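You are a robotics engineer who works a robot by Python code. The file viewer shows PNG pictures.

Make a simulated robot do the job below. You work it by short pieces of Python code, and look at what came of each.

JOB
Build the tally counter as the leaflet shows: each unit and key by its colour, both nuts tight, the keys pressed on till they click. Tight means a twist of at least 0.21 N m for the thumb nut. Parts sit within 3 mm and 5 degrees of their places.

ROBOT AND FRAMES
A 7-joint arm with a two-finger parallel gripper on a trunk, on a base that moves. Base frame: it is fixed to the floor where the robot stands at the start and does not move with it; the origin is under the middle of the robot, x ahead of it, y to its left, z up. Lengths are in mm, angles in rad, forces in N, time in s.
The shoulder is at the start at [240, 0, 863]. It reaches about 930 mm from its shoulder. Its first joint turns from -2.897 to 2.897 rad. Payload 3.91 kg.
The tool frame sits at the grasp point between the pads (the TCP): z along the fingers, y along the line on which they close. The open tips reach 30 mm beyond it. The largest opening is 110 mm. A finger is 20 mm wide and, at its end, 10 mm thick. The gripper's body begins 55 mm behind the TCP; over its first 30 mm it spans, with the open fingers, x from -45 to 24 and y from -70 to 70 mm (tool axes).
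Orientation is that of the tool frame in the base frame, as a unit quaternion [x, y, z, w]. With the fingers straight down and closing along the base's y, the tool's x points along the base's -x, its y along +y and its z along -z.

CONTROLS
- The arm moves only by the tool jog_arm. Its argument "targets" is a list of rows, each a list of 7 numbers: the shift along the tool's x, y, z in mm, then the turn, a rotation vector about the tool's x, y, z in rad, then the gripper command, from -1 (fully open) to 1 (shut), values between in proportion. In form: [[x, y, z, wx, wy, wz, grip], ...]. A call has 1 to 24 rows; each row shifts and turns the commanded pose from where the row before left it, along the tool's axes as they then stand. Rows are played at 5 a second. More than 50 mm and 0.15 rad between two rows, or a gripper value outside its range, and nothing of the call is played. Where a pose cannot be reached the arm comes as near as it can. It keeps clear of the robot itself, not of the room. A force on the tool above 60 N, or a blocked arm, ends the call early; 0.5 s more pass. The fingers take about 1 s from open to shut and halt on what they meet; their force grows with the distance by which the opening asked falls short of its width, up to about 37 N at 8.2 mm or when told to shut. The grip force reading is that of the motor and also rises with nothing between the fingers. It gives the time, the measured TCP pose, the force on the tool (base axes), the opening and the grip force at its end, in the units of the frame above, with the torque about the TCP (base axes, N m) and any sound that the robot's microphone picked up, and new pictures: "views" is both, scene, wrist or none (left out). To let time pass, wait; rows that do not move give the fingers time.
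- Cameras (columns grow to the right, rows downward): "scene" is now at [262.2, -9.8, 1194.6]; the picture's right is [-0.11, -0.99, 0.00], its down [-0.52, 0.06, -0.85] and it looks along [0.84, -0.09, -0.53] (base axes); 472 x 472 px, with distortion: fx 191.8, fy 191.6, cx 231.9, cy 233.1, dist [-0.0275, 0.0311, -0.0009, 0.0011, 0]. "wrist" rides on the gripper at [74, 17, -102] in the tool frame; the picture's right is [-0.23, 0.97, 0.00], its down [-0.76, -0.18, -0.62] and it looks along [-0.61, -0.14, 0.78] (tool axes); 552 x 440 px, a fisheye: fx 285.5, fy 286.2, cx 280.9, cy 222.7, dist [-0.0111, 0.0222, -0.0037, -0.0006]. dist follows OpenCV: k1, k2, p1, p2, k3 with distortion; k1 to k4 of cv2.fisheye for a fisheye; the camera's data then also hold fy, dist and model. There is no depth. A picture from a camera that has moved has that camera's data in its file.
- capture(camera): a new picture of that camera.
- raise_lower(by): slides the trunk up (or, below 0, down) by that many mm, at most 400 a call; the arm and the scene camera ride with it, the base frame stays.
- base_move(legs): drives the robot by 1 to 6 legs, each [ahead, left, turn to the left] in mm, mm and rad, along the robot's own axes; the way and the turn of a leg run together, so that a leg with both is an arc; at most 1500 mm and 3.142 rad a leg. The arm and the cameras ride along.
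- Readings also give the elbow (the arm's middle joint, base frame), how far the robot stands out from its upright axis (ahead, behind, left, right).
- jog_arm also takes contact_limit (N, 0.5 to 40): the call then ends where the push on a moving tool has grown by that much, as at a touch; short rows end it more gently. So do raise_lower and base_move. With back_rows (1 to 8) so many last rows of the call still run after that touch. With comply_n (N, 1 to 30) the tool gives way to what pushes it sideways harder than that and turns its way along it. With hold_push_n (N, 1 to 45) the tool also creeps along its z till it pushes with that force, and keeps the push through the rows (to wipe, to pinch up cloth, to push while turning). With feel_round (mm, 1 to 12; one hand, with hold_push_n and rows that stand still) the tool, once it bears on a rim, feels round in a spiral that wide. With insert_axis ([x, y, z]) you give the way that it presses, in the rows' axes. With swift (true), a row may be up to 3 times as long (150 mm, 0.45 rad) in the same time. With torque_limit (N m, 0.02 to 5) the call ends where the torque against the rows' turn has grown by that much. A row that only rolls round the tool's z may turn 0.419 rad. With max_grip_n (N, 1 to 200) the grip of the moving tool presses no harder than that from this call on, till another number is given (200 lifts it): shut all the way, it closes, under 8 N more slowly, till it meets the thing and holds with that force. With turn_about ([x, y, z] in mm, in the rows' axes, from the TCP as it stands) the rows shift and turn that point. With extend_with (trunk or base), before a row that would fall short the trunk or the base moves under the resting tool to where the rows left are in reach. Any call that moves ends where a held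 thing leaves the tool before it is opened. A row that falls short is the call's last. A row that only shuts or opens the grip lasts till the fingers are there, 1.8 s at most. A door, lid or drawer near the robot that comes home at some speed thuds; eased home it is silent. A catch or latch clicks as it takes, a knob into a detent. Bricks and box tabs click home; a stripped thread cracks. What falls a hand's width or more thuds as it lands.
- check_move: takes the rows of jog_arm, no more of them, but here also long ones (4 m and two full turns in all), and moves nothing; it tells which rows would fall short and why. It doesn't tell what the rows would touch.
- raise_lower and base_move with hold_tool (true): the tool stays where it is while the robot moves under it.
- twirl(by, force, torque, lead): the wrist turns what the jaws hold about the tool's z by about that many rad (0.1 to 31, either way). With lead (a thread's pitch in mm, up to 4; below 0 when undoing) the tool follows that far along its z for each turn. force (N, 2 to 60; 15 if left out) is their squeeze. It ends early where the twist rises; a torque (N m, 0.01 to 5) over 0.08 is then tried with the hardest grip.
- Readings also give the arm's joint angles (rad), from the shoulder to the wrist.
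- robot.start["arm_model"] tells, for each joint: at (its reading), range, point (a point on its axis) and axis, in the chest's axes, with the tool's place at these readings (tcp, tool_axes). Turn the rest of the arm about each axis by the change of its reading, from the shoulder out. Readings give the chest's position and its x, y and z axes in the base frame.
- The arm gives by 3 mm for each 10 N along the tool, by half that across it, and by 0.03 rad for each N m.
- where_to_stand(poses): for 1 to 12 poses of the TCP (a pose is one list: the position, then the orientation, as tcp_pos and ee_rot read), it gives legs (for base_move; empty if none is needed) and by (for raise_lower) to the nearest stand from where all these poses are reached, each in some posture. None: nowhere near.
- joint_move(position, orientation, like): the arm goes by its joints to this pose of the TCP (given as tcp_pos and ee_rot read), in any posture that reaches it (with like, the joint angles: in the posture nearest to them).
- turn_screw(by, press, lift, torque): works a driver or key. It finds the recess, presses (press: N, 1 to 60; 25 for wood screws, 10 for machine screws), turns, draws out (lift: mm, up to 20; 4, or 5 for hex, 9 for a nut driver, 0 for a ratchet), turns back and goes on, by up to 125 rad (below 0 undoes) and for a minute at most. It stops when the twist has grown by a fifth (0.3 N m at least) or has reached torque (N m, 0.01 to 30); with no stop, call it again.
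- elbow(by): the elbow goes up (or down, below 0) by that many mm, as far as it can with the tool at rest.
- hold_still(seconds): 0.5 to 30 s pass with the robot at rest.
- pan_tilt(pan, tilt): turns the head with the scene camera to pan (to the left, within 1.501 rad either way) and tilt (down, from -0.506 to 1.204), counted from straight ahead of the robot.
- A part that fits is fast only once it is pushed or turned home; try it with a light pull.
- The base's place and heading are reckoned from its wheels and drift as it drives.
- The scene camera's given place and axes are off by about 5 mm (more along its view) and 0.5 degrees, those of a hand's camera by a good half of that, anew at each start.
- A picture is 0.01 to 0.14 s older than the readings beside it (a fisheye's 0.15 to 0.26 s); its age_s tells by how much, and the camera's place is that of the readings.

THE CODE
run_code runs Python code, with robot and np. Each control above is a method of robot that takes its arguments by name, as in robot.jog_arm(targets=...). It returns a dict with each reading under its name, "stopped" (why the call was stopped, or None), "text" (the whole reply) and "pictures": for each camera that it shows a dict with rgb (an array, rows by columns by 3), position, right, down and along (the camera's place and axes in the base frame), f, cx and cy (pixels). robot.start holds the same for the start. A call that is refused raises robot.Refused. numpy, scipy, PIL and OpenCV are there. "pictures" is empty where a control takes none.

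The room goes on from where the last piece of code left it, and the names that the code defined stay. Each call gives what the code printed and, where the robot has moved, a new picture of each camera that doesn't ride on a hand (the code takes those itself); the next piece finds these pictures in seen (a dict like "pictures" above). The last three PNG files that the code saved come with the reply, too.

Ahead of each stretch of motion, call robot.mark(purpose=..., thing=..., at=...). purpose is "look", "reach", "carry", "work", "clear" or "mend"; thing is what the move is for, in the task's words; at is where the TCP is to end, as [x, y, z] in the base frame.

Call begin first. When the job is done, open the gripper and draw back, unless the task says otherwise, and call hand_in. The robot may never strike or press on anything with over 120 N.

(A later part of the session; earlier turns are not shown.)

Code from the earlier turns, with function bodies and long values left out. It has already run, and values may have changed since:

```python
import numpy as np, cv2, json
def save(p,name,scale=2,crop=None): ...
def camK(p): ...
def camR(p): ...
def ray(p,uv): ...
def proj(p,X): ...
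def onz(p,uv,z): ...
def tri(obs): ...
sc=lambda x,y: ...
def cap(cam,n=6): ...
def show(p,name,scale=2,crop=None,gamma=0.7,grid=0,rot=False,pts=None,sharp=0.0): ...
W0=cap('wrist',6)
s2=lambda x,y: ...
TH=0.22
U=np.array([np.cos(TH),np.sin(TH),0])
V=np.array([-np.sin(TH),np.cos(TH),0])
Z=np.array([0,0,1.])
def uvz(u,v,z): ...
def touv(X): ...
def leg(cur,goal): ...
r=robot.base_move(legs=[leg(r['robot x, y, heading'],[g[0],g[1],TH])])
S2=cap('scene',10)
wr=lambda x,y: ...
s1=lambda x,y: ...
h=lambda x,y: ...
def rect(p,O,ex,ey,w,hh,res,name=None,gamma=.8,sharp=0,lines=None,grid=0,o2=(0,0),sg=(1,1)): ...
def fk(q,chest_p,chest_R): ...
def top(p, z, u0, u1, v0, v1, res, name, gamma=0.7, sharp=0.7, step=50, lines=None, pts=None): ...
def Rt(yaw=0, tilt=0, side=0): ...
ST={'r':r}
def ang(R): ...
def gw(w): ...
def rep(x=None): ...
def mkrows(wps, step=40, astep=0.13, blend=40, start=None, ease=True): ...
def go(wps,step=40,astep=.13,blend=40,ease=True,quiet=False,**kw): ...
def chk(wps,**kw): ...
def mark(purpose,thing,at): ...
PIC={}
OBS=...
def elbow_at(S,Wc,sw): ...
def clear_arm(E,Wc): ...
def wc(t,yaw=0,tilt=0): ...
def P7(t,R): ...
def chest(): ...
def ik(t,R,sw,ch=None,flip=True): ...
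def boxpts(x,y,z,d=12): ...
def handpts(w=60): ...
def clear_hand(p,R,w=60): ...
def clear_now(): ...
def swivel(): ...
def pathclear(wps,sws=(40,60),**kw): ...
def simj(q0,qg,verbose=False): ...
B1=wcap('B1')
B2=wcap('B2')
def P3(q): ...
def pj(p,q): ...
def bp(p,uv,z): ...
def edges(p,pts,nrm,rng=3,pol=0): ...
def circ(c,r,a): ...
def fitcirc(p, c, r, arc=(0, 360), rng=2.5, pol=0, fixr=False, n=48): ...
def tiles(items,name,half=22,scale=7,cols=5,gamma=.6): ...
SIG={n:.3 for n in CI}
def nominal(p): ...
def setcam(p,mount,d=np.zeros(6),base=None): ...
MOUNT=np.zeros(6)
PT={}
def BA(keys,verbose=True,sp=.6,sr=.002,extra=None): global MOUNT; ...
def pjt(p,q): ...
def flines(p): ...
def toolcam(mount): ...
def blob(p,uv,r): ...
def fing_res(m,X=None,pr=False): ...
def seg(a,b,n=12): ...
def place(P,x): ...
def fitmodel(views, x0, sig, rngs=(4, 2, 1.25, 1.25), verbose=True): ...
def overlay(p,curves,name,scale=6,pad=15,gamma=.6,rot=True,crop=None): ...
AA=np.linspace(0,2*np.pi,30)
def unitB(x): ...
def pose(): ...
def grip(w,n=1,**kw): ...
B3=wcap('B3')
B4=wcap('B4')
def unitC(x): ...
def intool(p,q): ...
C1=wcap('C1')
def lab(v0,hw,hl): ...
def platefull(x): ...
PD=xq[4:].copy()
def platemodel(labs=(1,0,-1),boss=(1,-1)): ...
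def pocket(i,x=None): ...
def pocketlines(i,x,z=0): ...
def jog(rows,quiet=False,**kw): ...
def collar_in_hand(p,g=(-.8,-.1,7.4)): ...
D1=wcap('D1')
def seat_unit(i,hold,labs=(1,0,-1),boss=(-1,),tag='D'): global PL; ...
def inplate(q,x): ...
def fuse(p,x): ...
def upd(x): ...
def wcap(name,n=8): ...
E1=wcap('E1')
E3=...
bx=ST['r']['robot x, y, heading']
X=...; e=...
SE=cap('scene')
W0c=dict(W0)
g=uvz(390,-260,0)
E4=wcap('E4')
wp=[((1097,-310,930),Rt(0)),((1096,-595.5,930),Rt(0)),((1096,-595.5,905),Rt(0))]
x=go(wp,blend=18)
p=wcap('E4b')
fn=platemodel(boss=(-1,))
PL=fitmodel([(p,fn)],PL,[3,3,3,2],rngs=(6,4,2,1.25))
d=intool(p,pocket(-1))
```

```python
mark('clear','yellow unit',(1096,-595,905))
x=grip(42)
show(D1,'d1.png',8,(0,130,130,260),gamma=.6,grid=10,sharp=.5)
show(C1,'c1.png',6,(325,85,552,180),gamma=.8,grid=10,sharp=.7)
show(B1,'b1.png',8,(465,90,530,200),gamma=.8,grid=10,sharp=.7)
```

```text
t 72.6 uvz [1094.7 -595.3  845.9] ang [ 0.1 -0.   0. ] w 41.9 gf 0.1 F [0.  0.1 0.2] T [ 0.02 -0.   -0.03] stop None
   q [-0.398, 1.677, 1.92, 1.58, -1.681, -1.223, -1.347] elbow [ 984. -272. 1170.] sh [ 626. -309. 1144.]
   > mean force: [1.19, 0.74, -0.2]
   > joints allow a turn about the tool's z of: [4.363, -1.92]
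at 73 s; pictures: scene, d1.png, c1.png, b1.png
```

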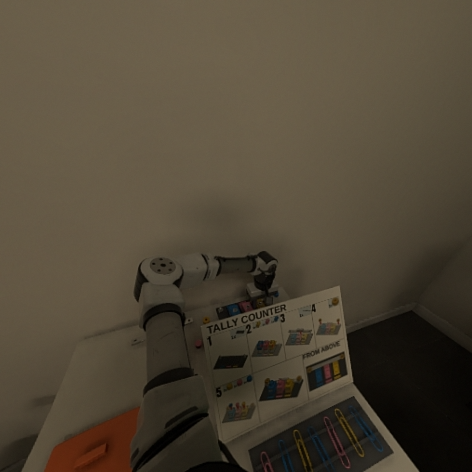

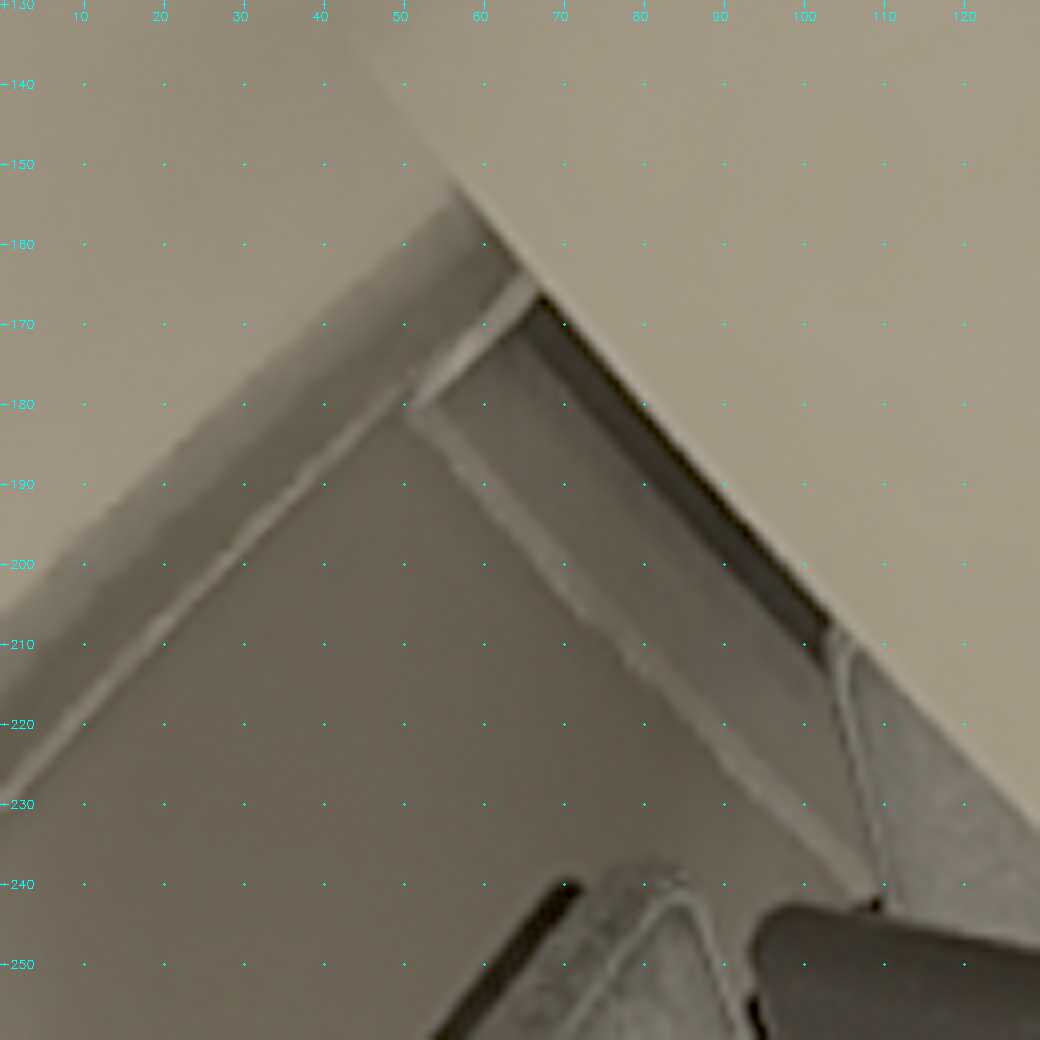

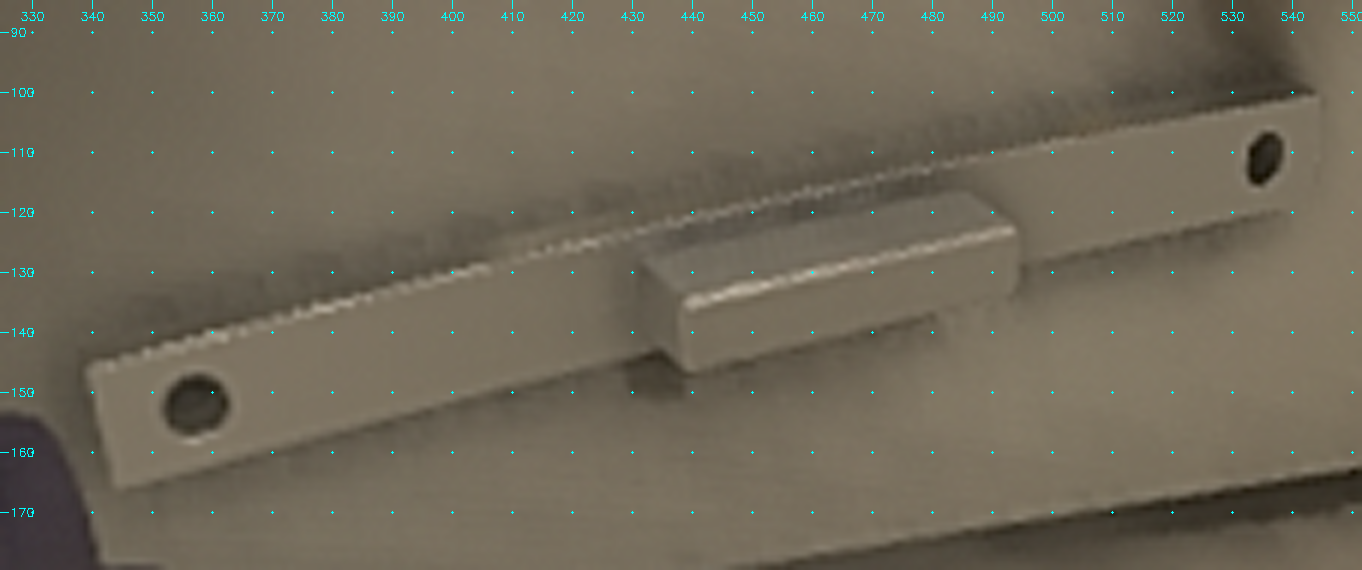

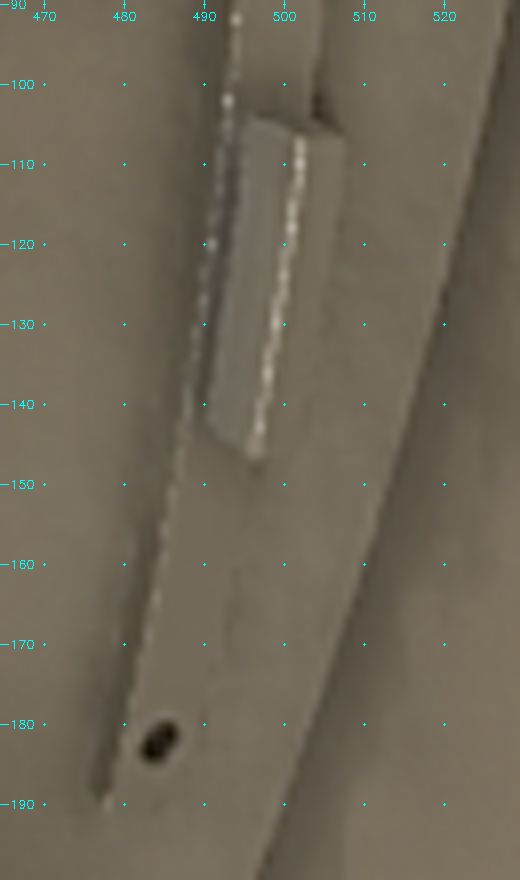

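```python
print('skirting',bp(D1,(64,170),0),bp(D1,(67,166),0),'wall',bp(D1,(63.5,163),80),bp(D1,(49,180),80))
o,d=ray(D1,(2,229));o=touv(o);d=touv(d);vv=bp(D1,(49,180),80)[1];print('corner line',o+d*(vv-o[1])/d[1])
print('table back',bp(C1,(500,171),776),bp(C1,(150,233),776))
for n,o in dict(finR=[(C1,(438.5,135.3)),(B1,(496.2,147.3))],finL=[(C1,(494,122.5)),(B1,(502.3,106))],finRb=[(C1,(438.5,147))]).items():
    if len(o)>1: X,e=tri(o);print(n,touv(X),e)
items=[]
for n,z,r_,o in [('barR',784,4,{'C1':(357.3,152)}),('barL',784,4,{'C1':(535.5,111),'D1':wr(638,765),'D3':wr(661,748)}),('pkey',793,11.3,{'C1':wr(476,818),'D1':wr(72,763),'B4':wr(176,468),'B3':wr(84,372)}),('nutL',794,3.6,{'B4':wr(75,413),'B3':wr(24,325),'B6':wr(45,366)}),('pcol',829,9,{'D1':wr(545,565),'D2':wr(531,472)})]:
    for k,uv in o.items():
        p=PIC[k];c,rr,e,E=fitcirc(p,bp(p,uv,z),r_,rng=2,arc=(50,310) if n=='pcol' else (0,360));OBS[n][k]=tuple(pj(p,c)[0]);print(n,k,c.round(1),round(rr,2),round(e,2));items.append((n+k,p,uv,[pj(p,circ(c,rr,np.linspace(0,6.28,20)))]))
tiles(items,'t.png',half=22,scale=5,cols=6)
for k in ('A','C1','C2','D4','D5'):
    p=PIC[k]
    for i in (1,0,-1):
        xx=fitmodel([(p,platemodel(labs=(i,),boss=()))],[1058.7,-543,786,-.1],[3,3,.01,.01],verbose=False);OBS.setdefault(f'lab{i}',{})[k]=tuple(pj(p,place([0,i*PD[0],0],xx))[0]);SIG[f'lab{i}']=.2
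    for b in (1,-1):
        if b==1 and k in('C2','D5'): continue
        xx=fitmodel([(p,platemodel(labs=(),boss=(b,)))],[1058.7,-543,786,-.1],[3,3,.01,.01],verbose=False,rngs=(2.5,1.5,1.25));OBS.setdefault(f'boss{b}',{})[k]=tuple(pj(p,place([PD[3],b*PD[4],PD[5]],xx))[0]);SIG[f'boss{b}']=.3
OBS['lcorner']={};OBS['bcol2']={k:tuple(pj(PIC[k],fitcirc(PIC[k],(885.6,-259,829.5),9,rng=4,arc=(50,310))[0])[0]) for k in ('B4','B6')};SIG['bcol2']=.4
M_old=MOUNT.copy()
BA(['W2','A','B1','B2','B3','B4','B6','C1','C2','D1','D2','D3','D4','D5'],extra=fing_res,sp=1.0,sr=.0012)
```

```text
skirting [1198.737  953.453    0.   ] [1200.948  918.668    0.   ] wall [1215.642  836.599   80.   ] [1215.826  991.366   80.   ]
corner line [1214.62   991.366  430.457]
table back [1195.603 -144.856  776.   ] [1194.409 -539.517  776.   ]
finR [1130.053 -247.373  804.1  ] [[-0.9, -1.5], [1.0, -0.0]]
finL [1124.263 -188.491  802.3  ] [[-0.8, -1.4], [1.0, -0.0]]
barR C1 [1146.3 -312.5  784. ] 4.65 0.05
barL C1 [1124.1 -114.7  784. ] 4.53 0.13
barL D1 [1122.  -120.2  784. ] 4.48 0.09
barL D3 [1120.6 -119.6  784. ] 4.67 0.03
pkey C1 [1041.5 -332.5  793. ] 12.07 0.09
pkey D1 [1040.2 -329.2  793. ] 11.26 0.12
pkey B4 [1040.4 -332.4  793. ] 11.64 0.08
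pkey B3 [1039.8 -334.   793. ] 11.83 0.25
nutL B4 [1121.7 -377.9  794. ] 3.6 0.13
nutL B3 [1121.8 -379.6  794. ] 3.82 0.18
nutL B6 [1122.9 -380.3  794. ] 3.61 0.15
pcol D1 [1055.8 -120.5  829. ] 8.68 0.06
pcol D2 [1052.7 -120.7  829. ] 8.89 0.04
cost 63.1 mount [ 0.94 -3.2  -1.22] [-0.28 -0.07 -0.49] +- [0.38 0.19 0.6 ] [0.05 0.1  0.07]
W2 [ 1.5 -0.9  0.6] [-0.07 -0.12 -0.02]; A [-1.3 -0.5  0.3] [ 0.07  0.07 -0.11]; B1 [ 1.  -0.3 -1.2] [ 0.02 -0.01  0.01]; B2 [0.2 3.4 1.3] [ 0.02 -0.01  0.06]; B3 [-0.1  0.2 -0.2] [ 0. -0.  0.]; B4 [-0.6 -1.   0.1] [-0.01  0.   -0.02]; B6 [-0.3  0.  -0.7] [ 0.    0.02 -0.  ]; C1 [-0.5 -1.3 -0.9] [-0.07 -0.    0.01]; C2 [-0.4  0.4 -0.9] [ 0.01 -0.    0.01]; D1 [-0.4 -0.9  2.5] [-0.02 -0.01  0.1 ]; D2 [ 1.   0.4 -0.6] [ 0. -0. -0.]; D3 [ 0.6 -0.3 -0.1] [-0. -0. -0.]; D4 [ 0.  -0.3 -0.5] [-0.02 -0.    0.04]; D5 [-0.7  1.   0.3] [ 0.01  0.01 -0.  ]; 
nutL [1120.6 -378.3  794.7] [0.6 0.5 0.9] {'W2': 0.1, 'A': 0.0, 'B2': 0.1, 'B3': 0.1, 'B4': 0.0, 'B6': 0.1}
plBL [1166.  -428.3  785.9] [1.  0.8 1.4] {'W2': 0.2, 'A': 0.5, 'B2': 0.4}
plBR [1168.1 -658.3  782. ] [4.  2.8 7.9] {'W2': 0.0, 'A': 0.0}
bkey [1161.6 -710.5  785.2] [ 5.8  5.3 11.6] {'W2': 0.3, 'A': 0.2}
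corner [ 1211.6 -2190.2     5.1] [14.1 65.3 50.2] {'W2': 1.0, 'A': 0.8}
cornertop [ 1229.6 -2224.6    85.7] [14.1 64.  45.2] {'W2': 0.7, 'A': 0.6}
leafTR [ 938.6 -762.  1043.6] [1.  2.7 2.5] {'W2': 0.3, 'A': 0.1}
barR [1143.7 -314.3  785.9] [0.6 0.4 1. ] {'W2': 0.3, 'A': 0.3, 'B1': 0.1, 'B2': 0.1, 'C1': 0.2}
ykey [ 758.5 -236.7  792.7] [0.8 0.8 1.9] {'W2': 0.4, 'B1': 0.4, 'B2': 0.4}
bcol [ 825.7 -244.7  829.7] [0.5 0.6 1.3] {'W2': 0.0, 'B1': 0.0, 'B2': 0.0}
pcol [1054.2 -120.8  829.1] [0.5 0.5 0.9] {'B1': 0.1, 'D1': 0.1, 'D2': 0.1}
barL [1121.3 -120.8  787. ] [0.5 0.5 1. ] {'A': 0.3, 'B1': 0.2, 'C1': 0.3, 'D1': 0.4, 'D3': 0.0}
pkey [1040.2 -333.7  792.7] [0.4 0.4 0.8] {'A': 0.0, 'B2': 0.2, 'B3': 0.1, 'B4': 0.1, 'C1': 0.4, 'D1': 1.6}
leafBL [ 786.9 -345.9  778.3] [0.9 1.5 2.3] {'W2': 0.3, 'B1': 0.8, 'B2': 0.5}
lidA [ 924.8 -156.8  781.9] [1.5 0.7 3.8] {'W2': 1.2, 'B1': 0.5, 'B2': 0.5}
lidB [ 815.1 -158.5  782.5] [0.7 0.7 3.9] {'W2': 0.4, 'B1': 0.5, 'B2': 0.5}
rackA [ 962.9 -205.3  779.9] [1.7 0.9 3.3] {'W2': 0.9, 'B1': 0.1, 'B2': 0.3}
rackB [1034.7 -204.7  778.8] [4.  1.4 5.2] {'B1': 0.3, 'B2': 0.2}
fin1 [1045.5 -227.6  820.5] [1.2 0.7 1.5] {'A': 0.6, 'B1': 0.6, 'B2': 0.1}
fin2 [1045.9 -271.8  820.1] [1.  0.8 1.4] {'W2': 0.5, 'A': 0.3, 'B1': 0.2, 'B2': 0.1}
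mat [ 760.  -410.1  775.7] [1.  1.7 2.1] {'W2': 0.1, 'B1': 0.8, 'B2': 0.5}
btail1 [ 820.2 -306.6  783.8] [0.6 1.  1.7] {'W2': 0.1, 'B1': 0.1, 'B2': 0.0}
btail2 [ 853.3 -301.5  783.1] [0.6 1.  1.8] {'W2': 0.2, 'B1': 0.2, 'B2': 0.1}
lab1 [1057.7 -490.1  787.6] [0.5 0.4 1. ] {'A': 0.1, 'C1': 0.1, 'C2': 0.1, 'D4': 0.0, 'D5': 0.1}
lab0 [1057.7 -542.2  787.3] [0.5 0.5 1.1] {'A': 0.1, 'C1': 0.0, 'C2': 0.1, 'D4': 0.0, 'D5': 0.0}
lab-1 [1057.8 -594.4  787. ] [0.6 0.6 1.1] {'A': 0.1, 'C1': 0.0, 'C2': 0.0, 'D4': 0.0, 'D5': 0.0}
boss1 [1147.6 -444.1  795.1] [0.6 0.5 1.1] {'A': 0.1, 'C1': 0.2, 'D4': 0.2}
boss-1 [1148.1 -640.8  793.9] [0.8 0.9 1.2] {'A': 0.3, 'C1': 0.0, 'C2': 0.1, 'D4': 0.1, 'D5': 0.0}
bcol2 [ 885.  -259.6  829.1] [0.7 3.1 5.2] {'B4': 0.0, 'B6': 0.0}
at 73 s; pictures: t.png
```

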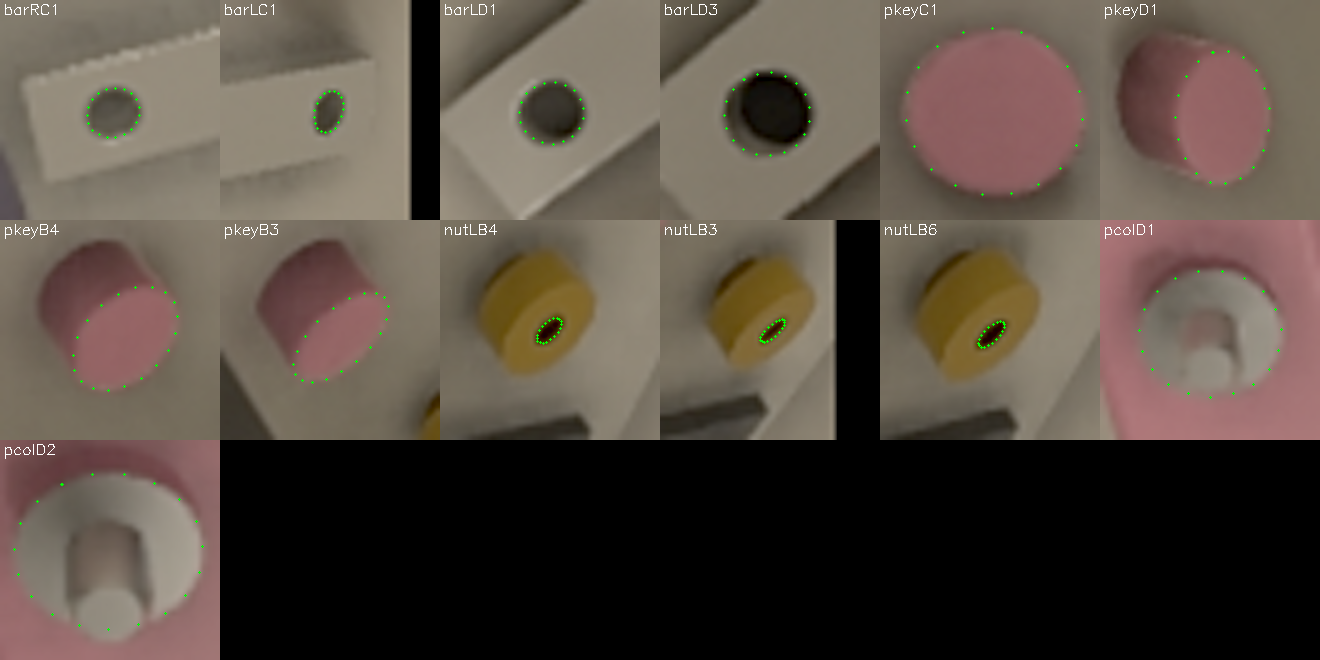

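```python
tp,tR,pts,axs=fk(r['joint angles'],np.array(r['chest position']),np.array(r['chest axes']).T)
e1=np.cross(axs[5],Z);e1/=np.linalg.norm(e1)
ring=lambda off,rad:proj(S2,pts[5]+off*axs[5]+rad*(np.outer(np.cos(AA),e1)+np.outer(np.sin(AA),Z)))
hr=lambda z,rad:proj(S2,tp+Z*z+rad*(np.outer(np.cos(AA),U)+np.outer(np.sin(AA),V)))
bx_=lambda z:proj(S2,tp+np.array([[24,55,z],[24,-55,z],[-45,-55,z],[-45,55,z],[24,55,z]])@tR.T)
show(S2,'s2.png',4,(290,0,472,260),gamma=.55,pts=[ring(-42,42),proj(S2,pts[5]-42*axs[5]),hr(125,36),bx_(-72),bx_(-100)])
bc=(PT['barR']+PT['barL'])/2;d=PT['barL']-PT['barR'];byaw=np.degrees(np.arctan2(-d[0],d[1]));print(bc,byaw)
x=go([((1096,-595,900),Rt(0),46),((1100,-545,910),Rt(0),55)],step=35,blend=12)
F0=wcap('F0');show(F0,'w0.png',2,gamma=.7,rot=True,sharp=.5)
mark('reach','clamp bar',(bc[0],bc[1],819))
wp=[((1120,-330,905),Rt(4),76),((bc[0],bc[1],890),Rt(byaw),82),((bc[0],bc[1],855),Rt(byaw),82)];pathclear(wp,sws=(60,75),blend=25)
x=go(wp,blend=25)
F1=wcap('F1');show(F1,'w.png',2,gamma=.7,rot=True,sharp=.5)
```

```text
[1132.514 -217.551  786.469] 6.587121045821305
t 74.2 uvz [1101.3 -543.4  910.6] ang [ 0.3 -0.4  0. ] w 56.1 gf 0.1 F [-0.2 -0.6  0.9] T [-0.01  0.01  0.03] stop None
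   q [-0.55, 1.773, 1.833, 1.682, -1.758, -1.295, -1.286] elbow [ 970. -219. 1209.] sh [ 625. -308. 1145.]
   > joints allow a turn about the tool's z of: [4.189, -1.92]
rows 11 hand min (leaf,wall,table) [53. 17. 60.] arm {60: 111, 75: 93} d range 496 526
t 76.9 uvz [1132.1 -217.9  856.7] ang [ 6.3 -0.1  0. ] w 81.9 gf 0.1 F [0.6 0.5 0.3] T [ 0.01  0.01 -0.01] stop None
   q [-1.178, 1.744, 1.943, 1.726, -1.695, -1.182, -0.803] elbow [ 854.  -31. 1196.] sh [ 625. -308. 1145.]
   > joints allow a turn about the tool's z of: [3.84, -2.443]
at 77 s; pictures: scene, s2.png, w0.png, w.png
```

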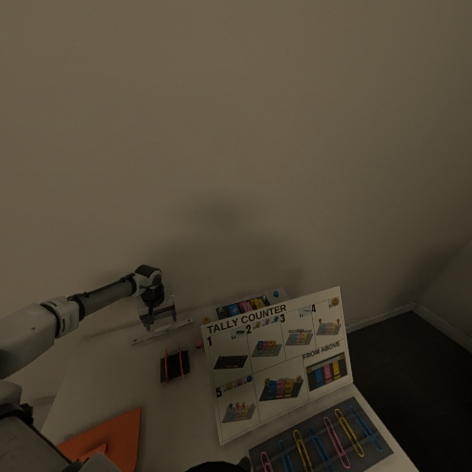

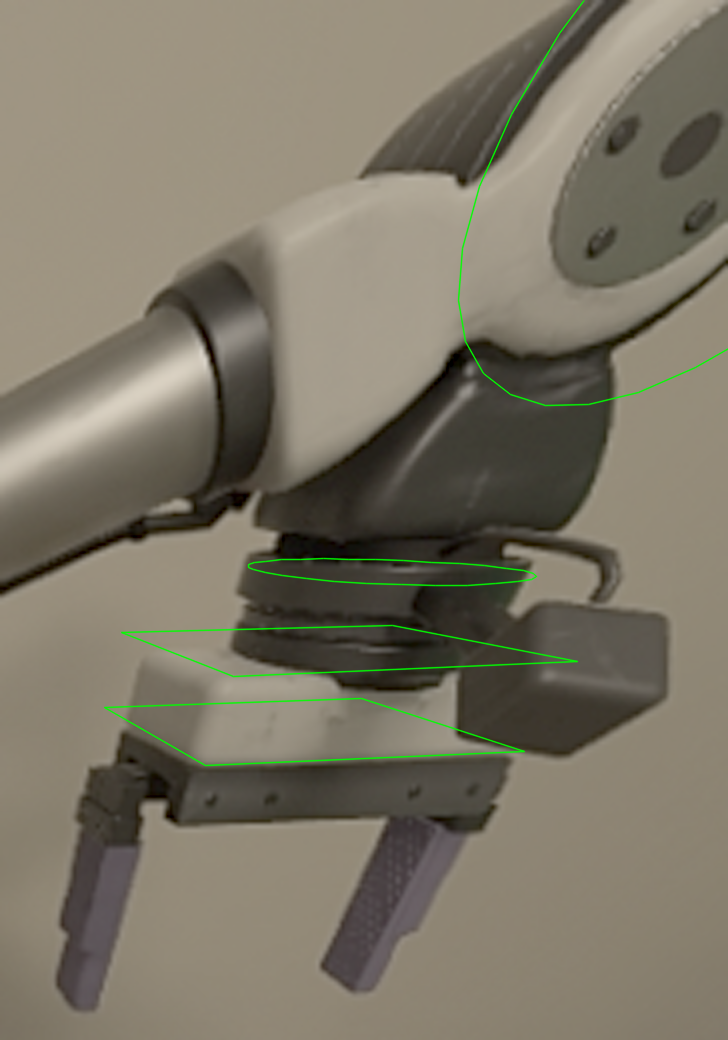

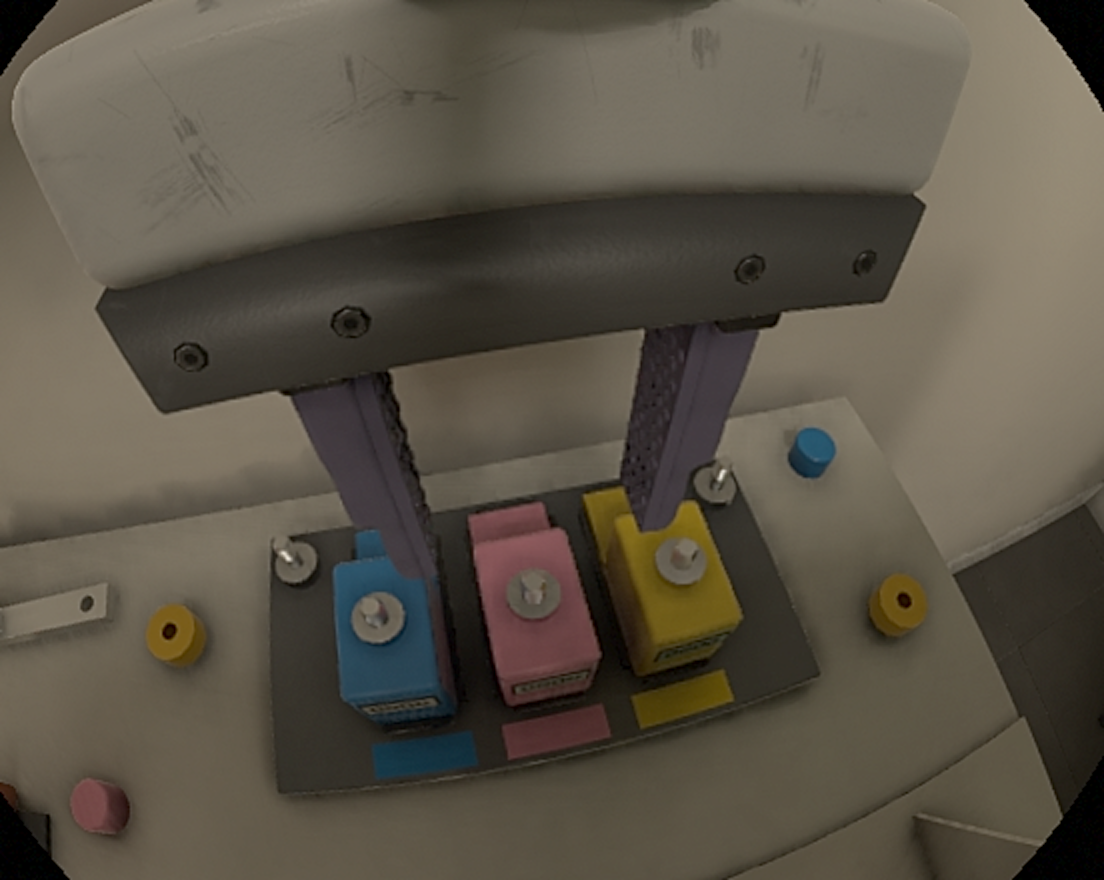

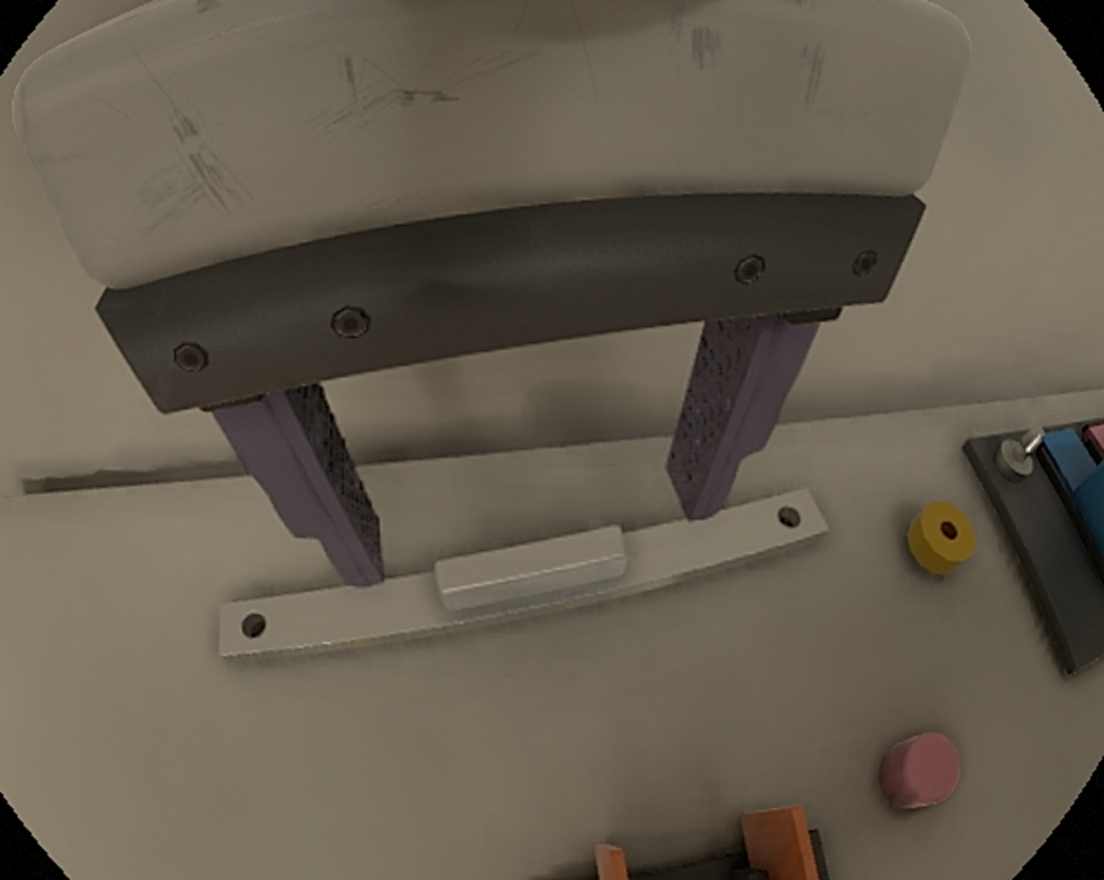

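```python
def barmodel(x):
    hv,hr_,hw,hl=x[4:8];C=[circ((0,hv,0),hr_,AA),circ((0,-hv,0),hr_,AA)]
    for sg in (1,-1): C+=[seg((hw,sg*85,0),(hw,sg*108,0),8),seg((-hw+3,sg*hl,0),(hw-3,sg*hl,0),8)]
    return [(place(c,x),0) for c in C]
XB=fitmodel([(F1,barmodel)],[bc[0],bc[1],785,byaw,98.5,4.6,10.5,112],[3,3,.01,2,2,1,2,3]);_=overlay(F1,barmodel(XB),'x.png',4.5)
_=top(F1,785,1100,1170,-340,-95,.16,'t1.png',step=10,gamma=.9);_=top(F1,802,1100,1170,-270,-165,.1,'t2.png',step=10,gamma=.9)
```

```text
fit [1133.86 -216.88  785.      6.43   98.67    4.53    9.97  112.47] sd [0.08 0.07 0.01 0.04 0.09 0.06 0.14 0.13] med px 0.08
at 77 s; pictures: x.png, t1.png, t2.png
```

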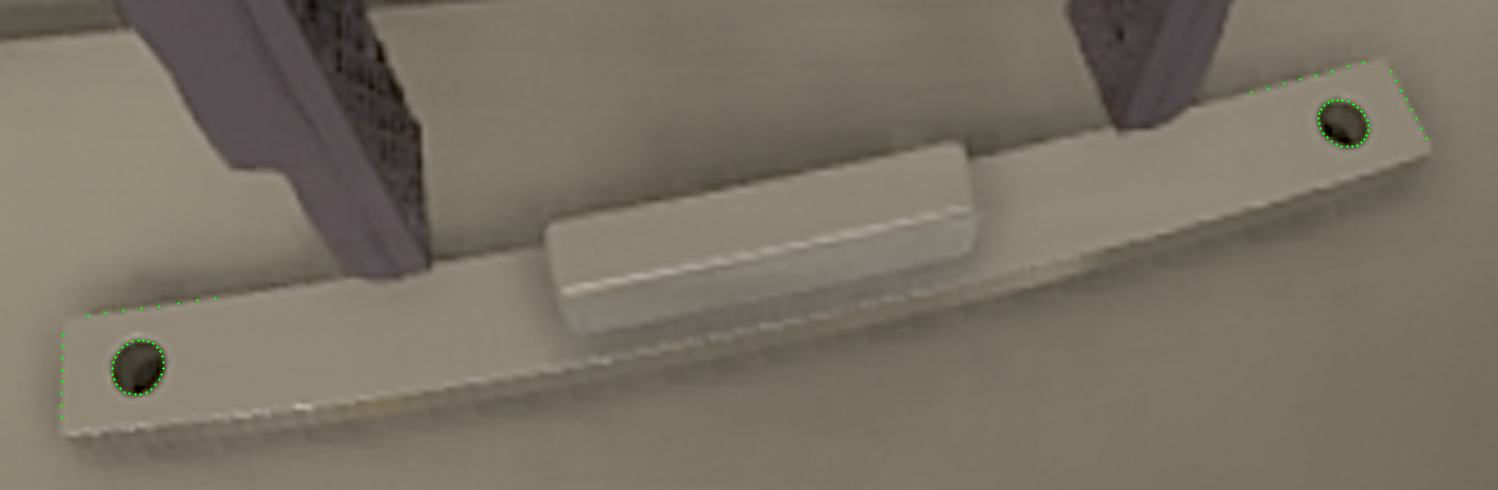

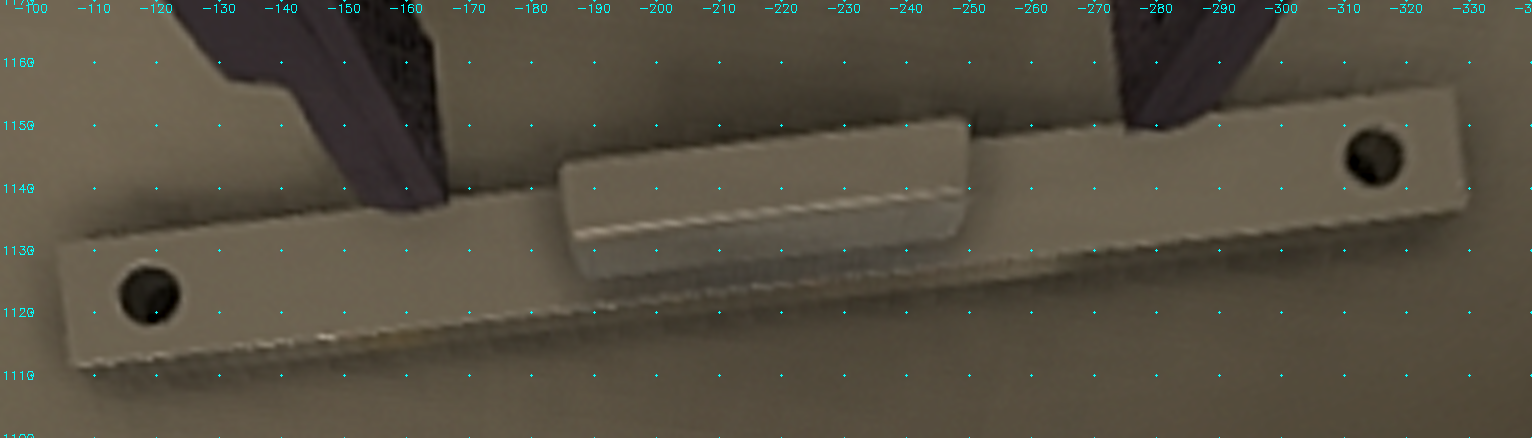

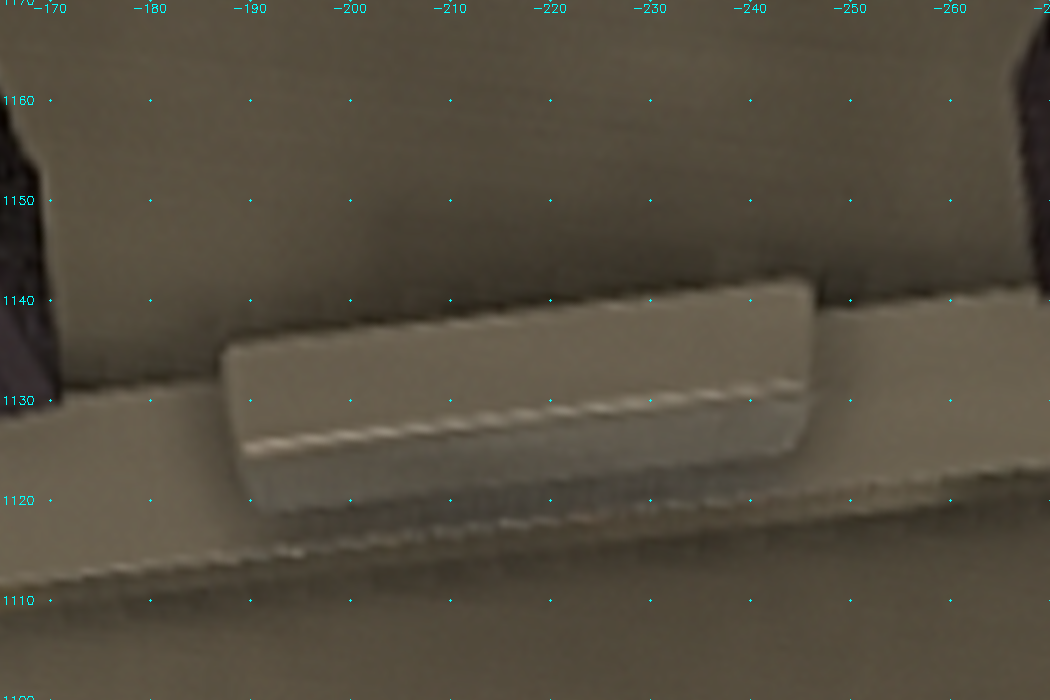

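```python
x=go([((XB[0],XB[1],818),Rt(XB[3]),72)],step=20)
F2=wcap('F2');XB=fitmodel([(F2,barmodel)],XB,[3,3,3,2,.01,.3,.3,.3]);d=intool(F2,XB[:3]);print(d,ang(F2['TR']))
assert abs(d[0])<2.5 and abs(d[1])<2.5 and 30.5<d[2]<36
x=grip(0)
F3=wcap('F3');XB=fitmodel([(F3,barmodel)],XB,[3,3,3,2,.01,.3,.3,.3]);print(intool(F3,XB[:3]),ang(F3['TR']));_=overlay(F3,barmodel(XB),'x.png',3.5,pad=30)
show(F0,'f0.png',12,(170,175,220,225),gamma=.7,grid=10,sharp=.7);show(PIC['D6'],'d6.png',12,(100,215,165,280),gamma=.7,grid=10,sharp=.7)
```

```text
t 78.1 uvz [1135.2 -218.   818.3] ang [6.2 0.2 0. ] w 71.9 gf 0.5 F [ 0.2 -0.8  1.6] T [-0.06 -0.01  0.04] stop None
   q [-1.157, 1.676, 1.984, 1.688, -1.632, -1.147, -0.806] elbow [ 861.  -30. 1167.] sh [ 625. -308. 1145.]
   > joints allow a turn about the tool's z of: [3.665, -2.443]
fit [1134.15 -216.86  785.32    6.38   98.67    4.64    9.97  112.55] sd [0.08 0.06 0.11 0.03 0.01 0.05 0.12 0.13] med px 0.07
[ 1.013  1.244 32.98 ] [6.248 0.173 0.019]
t 79.6 uvz [1135.2 -216.5  818.5] ang [6.4 0.2 0. ] w 59.3 gf 37.0 F [ 0.  -0.3  1.9] T [-0.04  0.03 -0.01] stop None
   q [-1.155, 1.686, 1.997, 1.686, -1.642, -1.136, -0.805] elbow [ 858.  -35. 1170.] sh [ 625. -308. 1146.]
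   > mean force: [0.02, -0.22, 2.41]
   > joints allow a turn about the tool's z of: [3.665, -2.443]
fit [1134.08 -216.39  785.5     6.45   98.67    4.68    9.89  112.54] sd [0.08 0.07 0.11 0.04 0.01 0.05 0.12 0.13] med px 0.11
[ 1.152  0.263 32.972] [6.405 0.175 0.017]
at 80 s; pictures: scene, x.png, f0.png, d6.png
```

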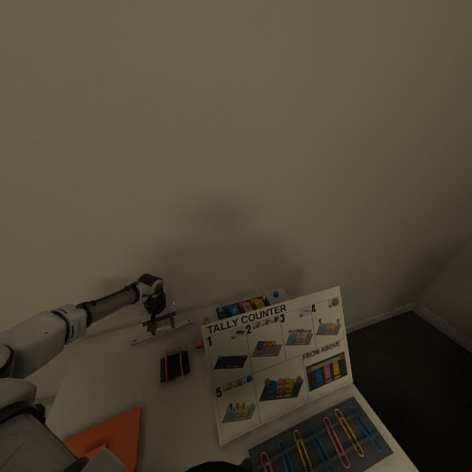

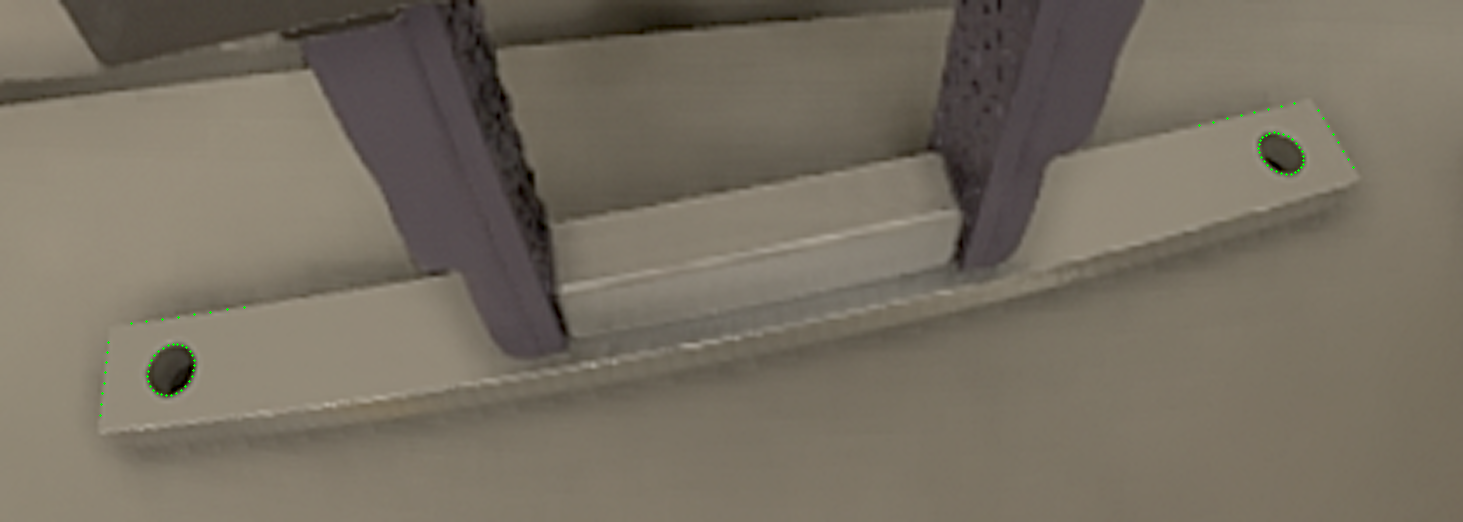

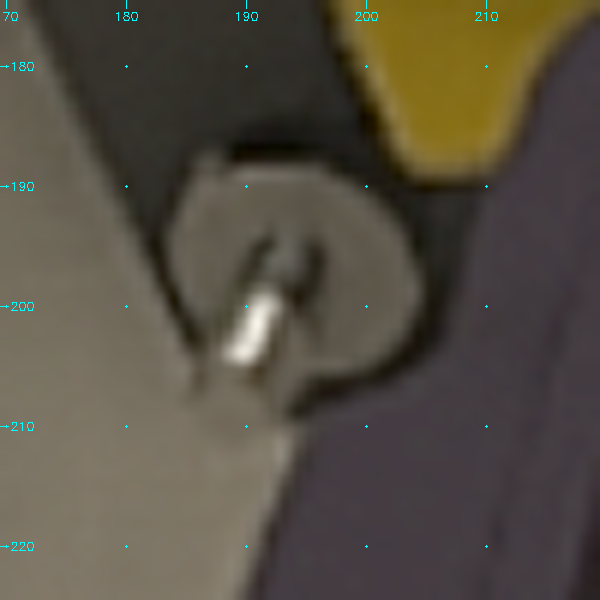

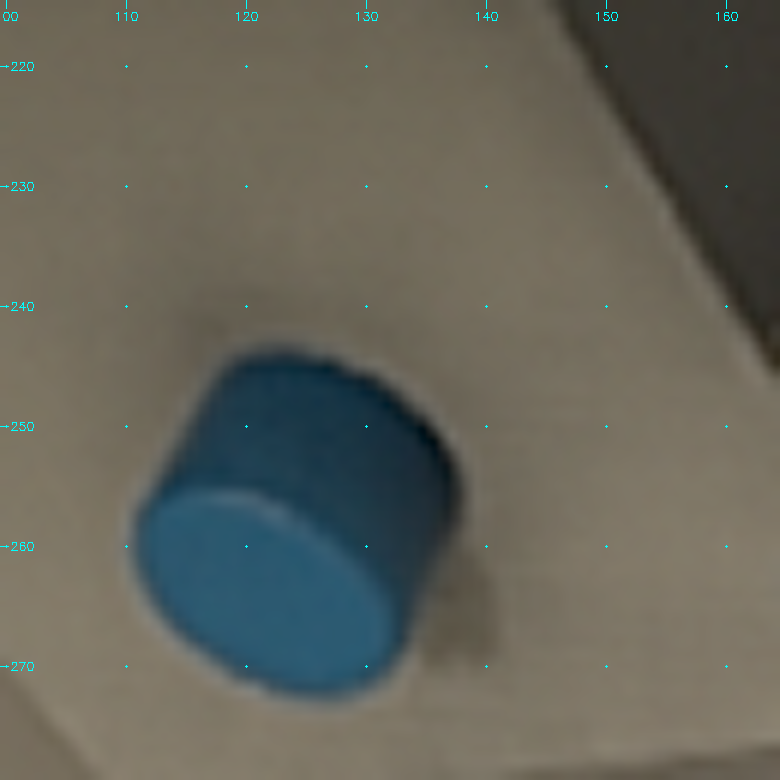

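```python
def zalong(p,uv,c):
    o,d=ray(p,uv);o=touv(o);d=touv(d);t=((np.array(c[:2])-o[:2])@d[:2])/(d[:2]@d[:2]);return (o+t*d).round(1)
print('stud tips',zalong(C1,(205,202),PT['boss1']),zalong(C1,(56.5,238.5),PT['boss-1']),zalong(F0,(189.3,207.5),PT['boss-1']))
def handpts(w=60):
    P=np.vstack([boxpts((-10,10),(w/2,w/2+14),(-55,30)),boxpts((-10,10),(-w/2-14,-w/2),(-55,30)),boxpts((-45,24),(-58,58),(-100,-55))]);r=np.zeros(len(P))
    P=np.vstack([P,[[0,0,-120],[0,0,-160],[0,0,-205],[84,19,-114]]]);r=np.r_[r,40,48,54,26]
    return P,r
wp=[((1137,-220,872),Rt(4)),((1149,-340,876),Rt(0)),((1149.5,-543,876),Rt(-.1)),((1149.5,-543,870),Rt(-.1))];pathclear(wp,sws=(60,75),blend=20)
mark('carry','clamp bar',(1149.5,-543,837))
x=go(wp,blend=20,step=35);print(clear_now())
F4=wcap('F4');show(F4,'w.png',2,gamma=.7,rot=True,sharp=.5)
t=touv(F4['T']+F4['TR']@[1.15,.26,33]);XB=fitmodel([(F4,barmodel)],np.r_[t,0,XB[4:]],[3,3,3,2,.01,.3,.3,.3]);print(intool(F4,XB[:3]),ang(F4['TR']))
fn=platemodel(boss=(1,-1));PL=fitmodel([(F4,fn)],PL,[3,3,3,2]);_=overlay(F4,fn(PL)+barmodel(XB),'x.png',3.8,pad=15)
```

```text
stud tips [1147.8 -443.9  812.2] [1148.5 -640.6  812.4] [1148.7 -640.2  811.5]
rows 11 hand min (leaf,wall,table) [108.   6.  44.] arm {60: 103, 75: 76} d range 522 579
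t 82.6 uvz [1148.6 -543.9  868.9] ang [0.2 0.2 0.2] w 59.3 gf 36.6 F [ 1.1 -0.9 -1.9] T [-0.02 -0.04  0.  ] stop None
   q [-0.483, 1.689, 1.888, 1.487, -1.717, -1.269, -1.169] elbow [ 978. -242. 1174.] sh [ 625. -308. 1145.]
   > joints allow a turn about the tool's z of: [4.014, -2.094]
('hand(leaf,wall,table)', (np.float64(110.0), np.float64(8.0), np.float64(74.0)), 'arm', np.float64(79.0), 'sw', np.float64(73.0))
fit [1147.59 -543.42  835.97    0.25   98.67    4.69   11.2   112.6 ] sd [0.09 0.08 0.14 0.04 0.01 0.07 0.14 0.15] med px 0.17
[ 1.105  0.377 32.962] [0.213 0.184 0.16 ]
fit [1056.77 -542.76  787.89   -0.07] sd [0.05 0.07 0.15 0.04] med px 0.11
at 83 s; pictures: scene, w.png, x.png
```

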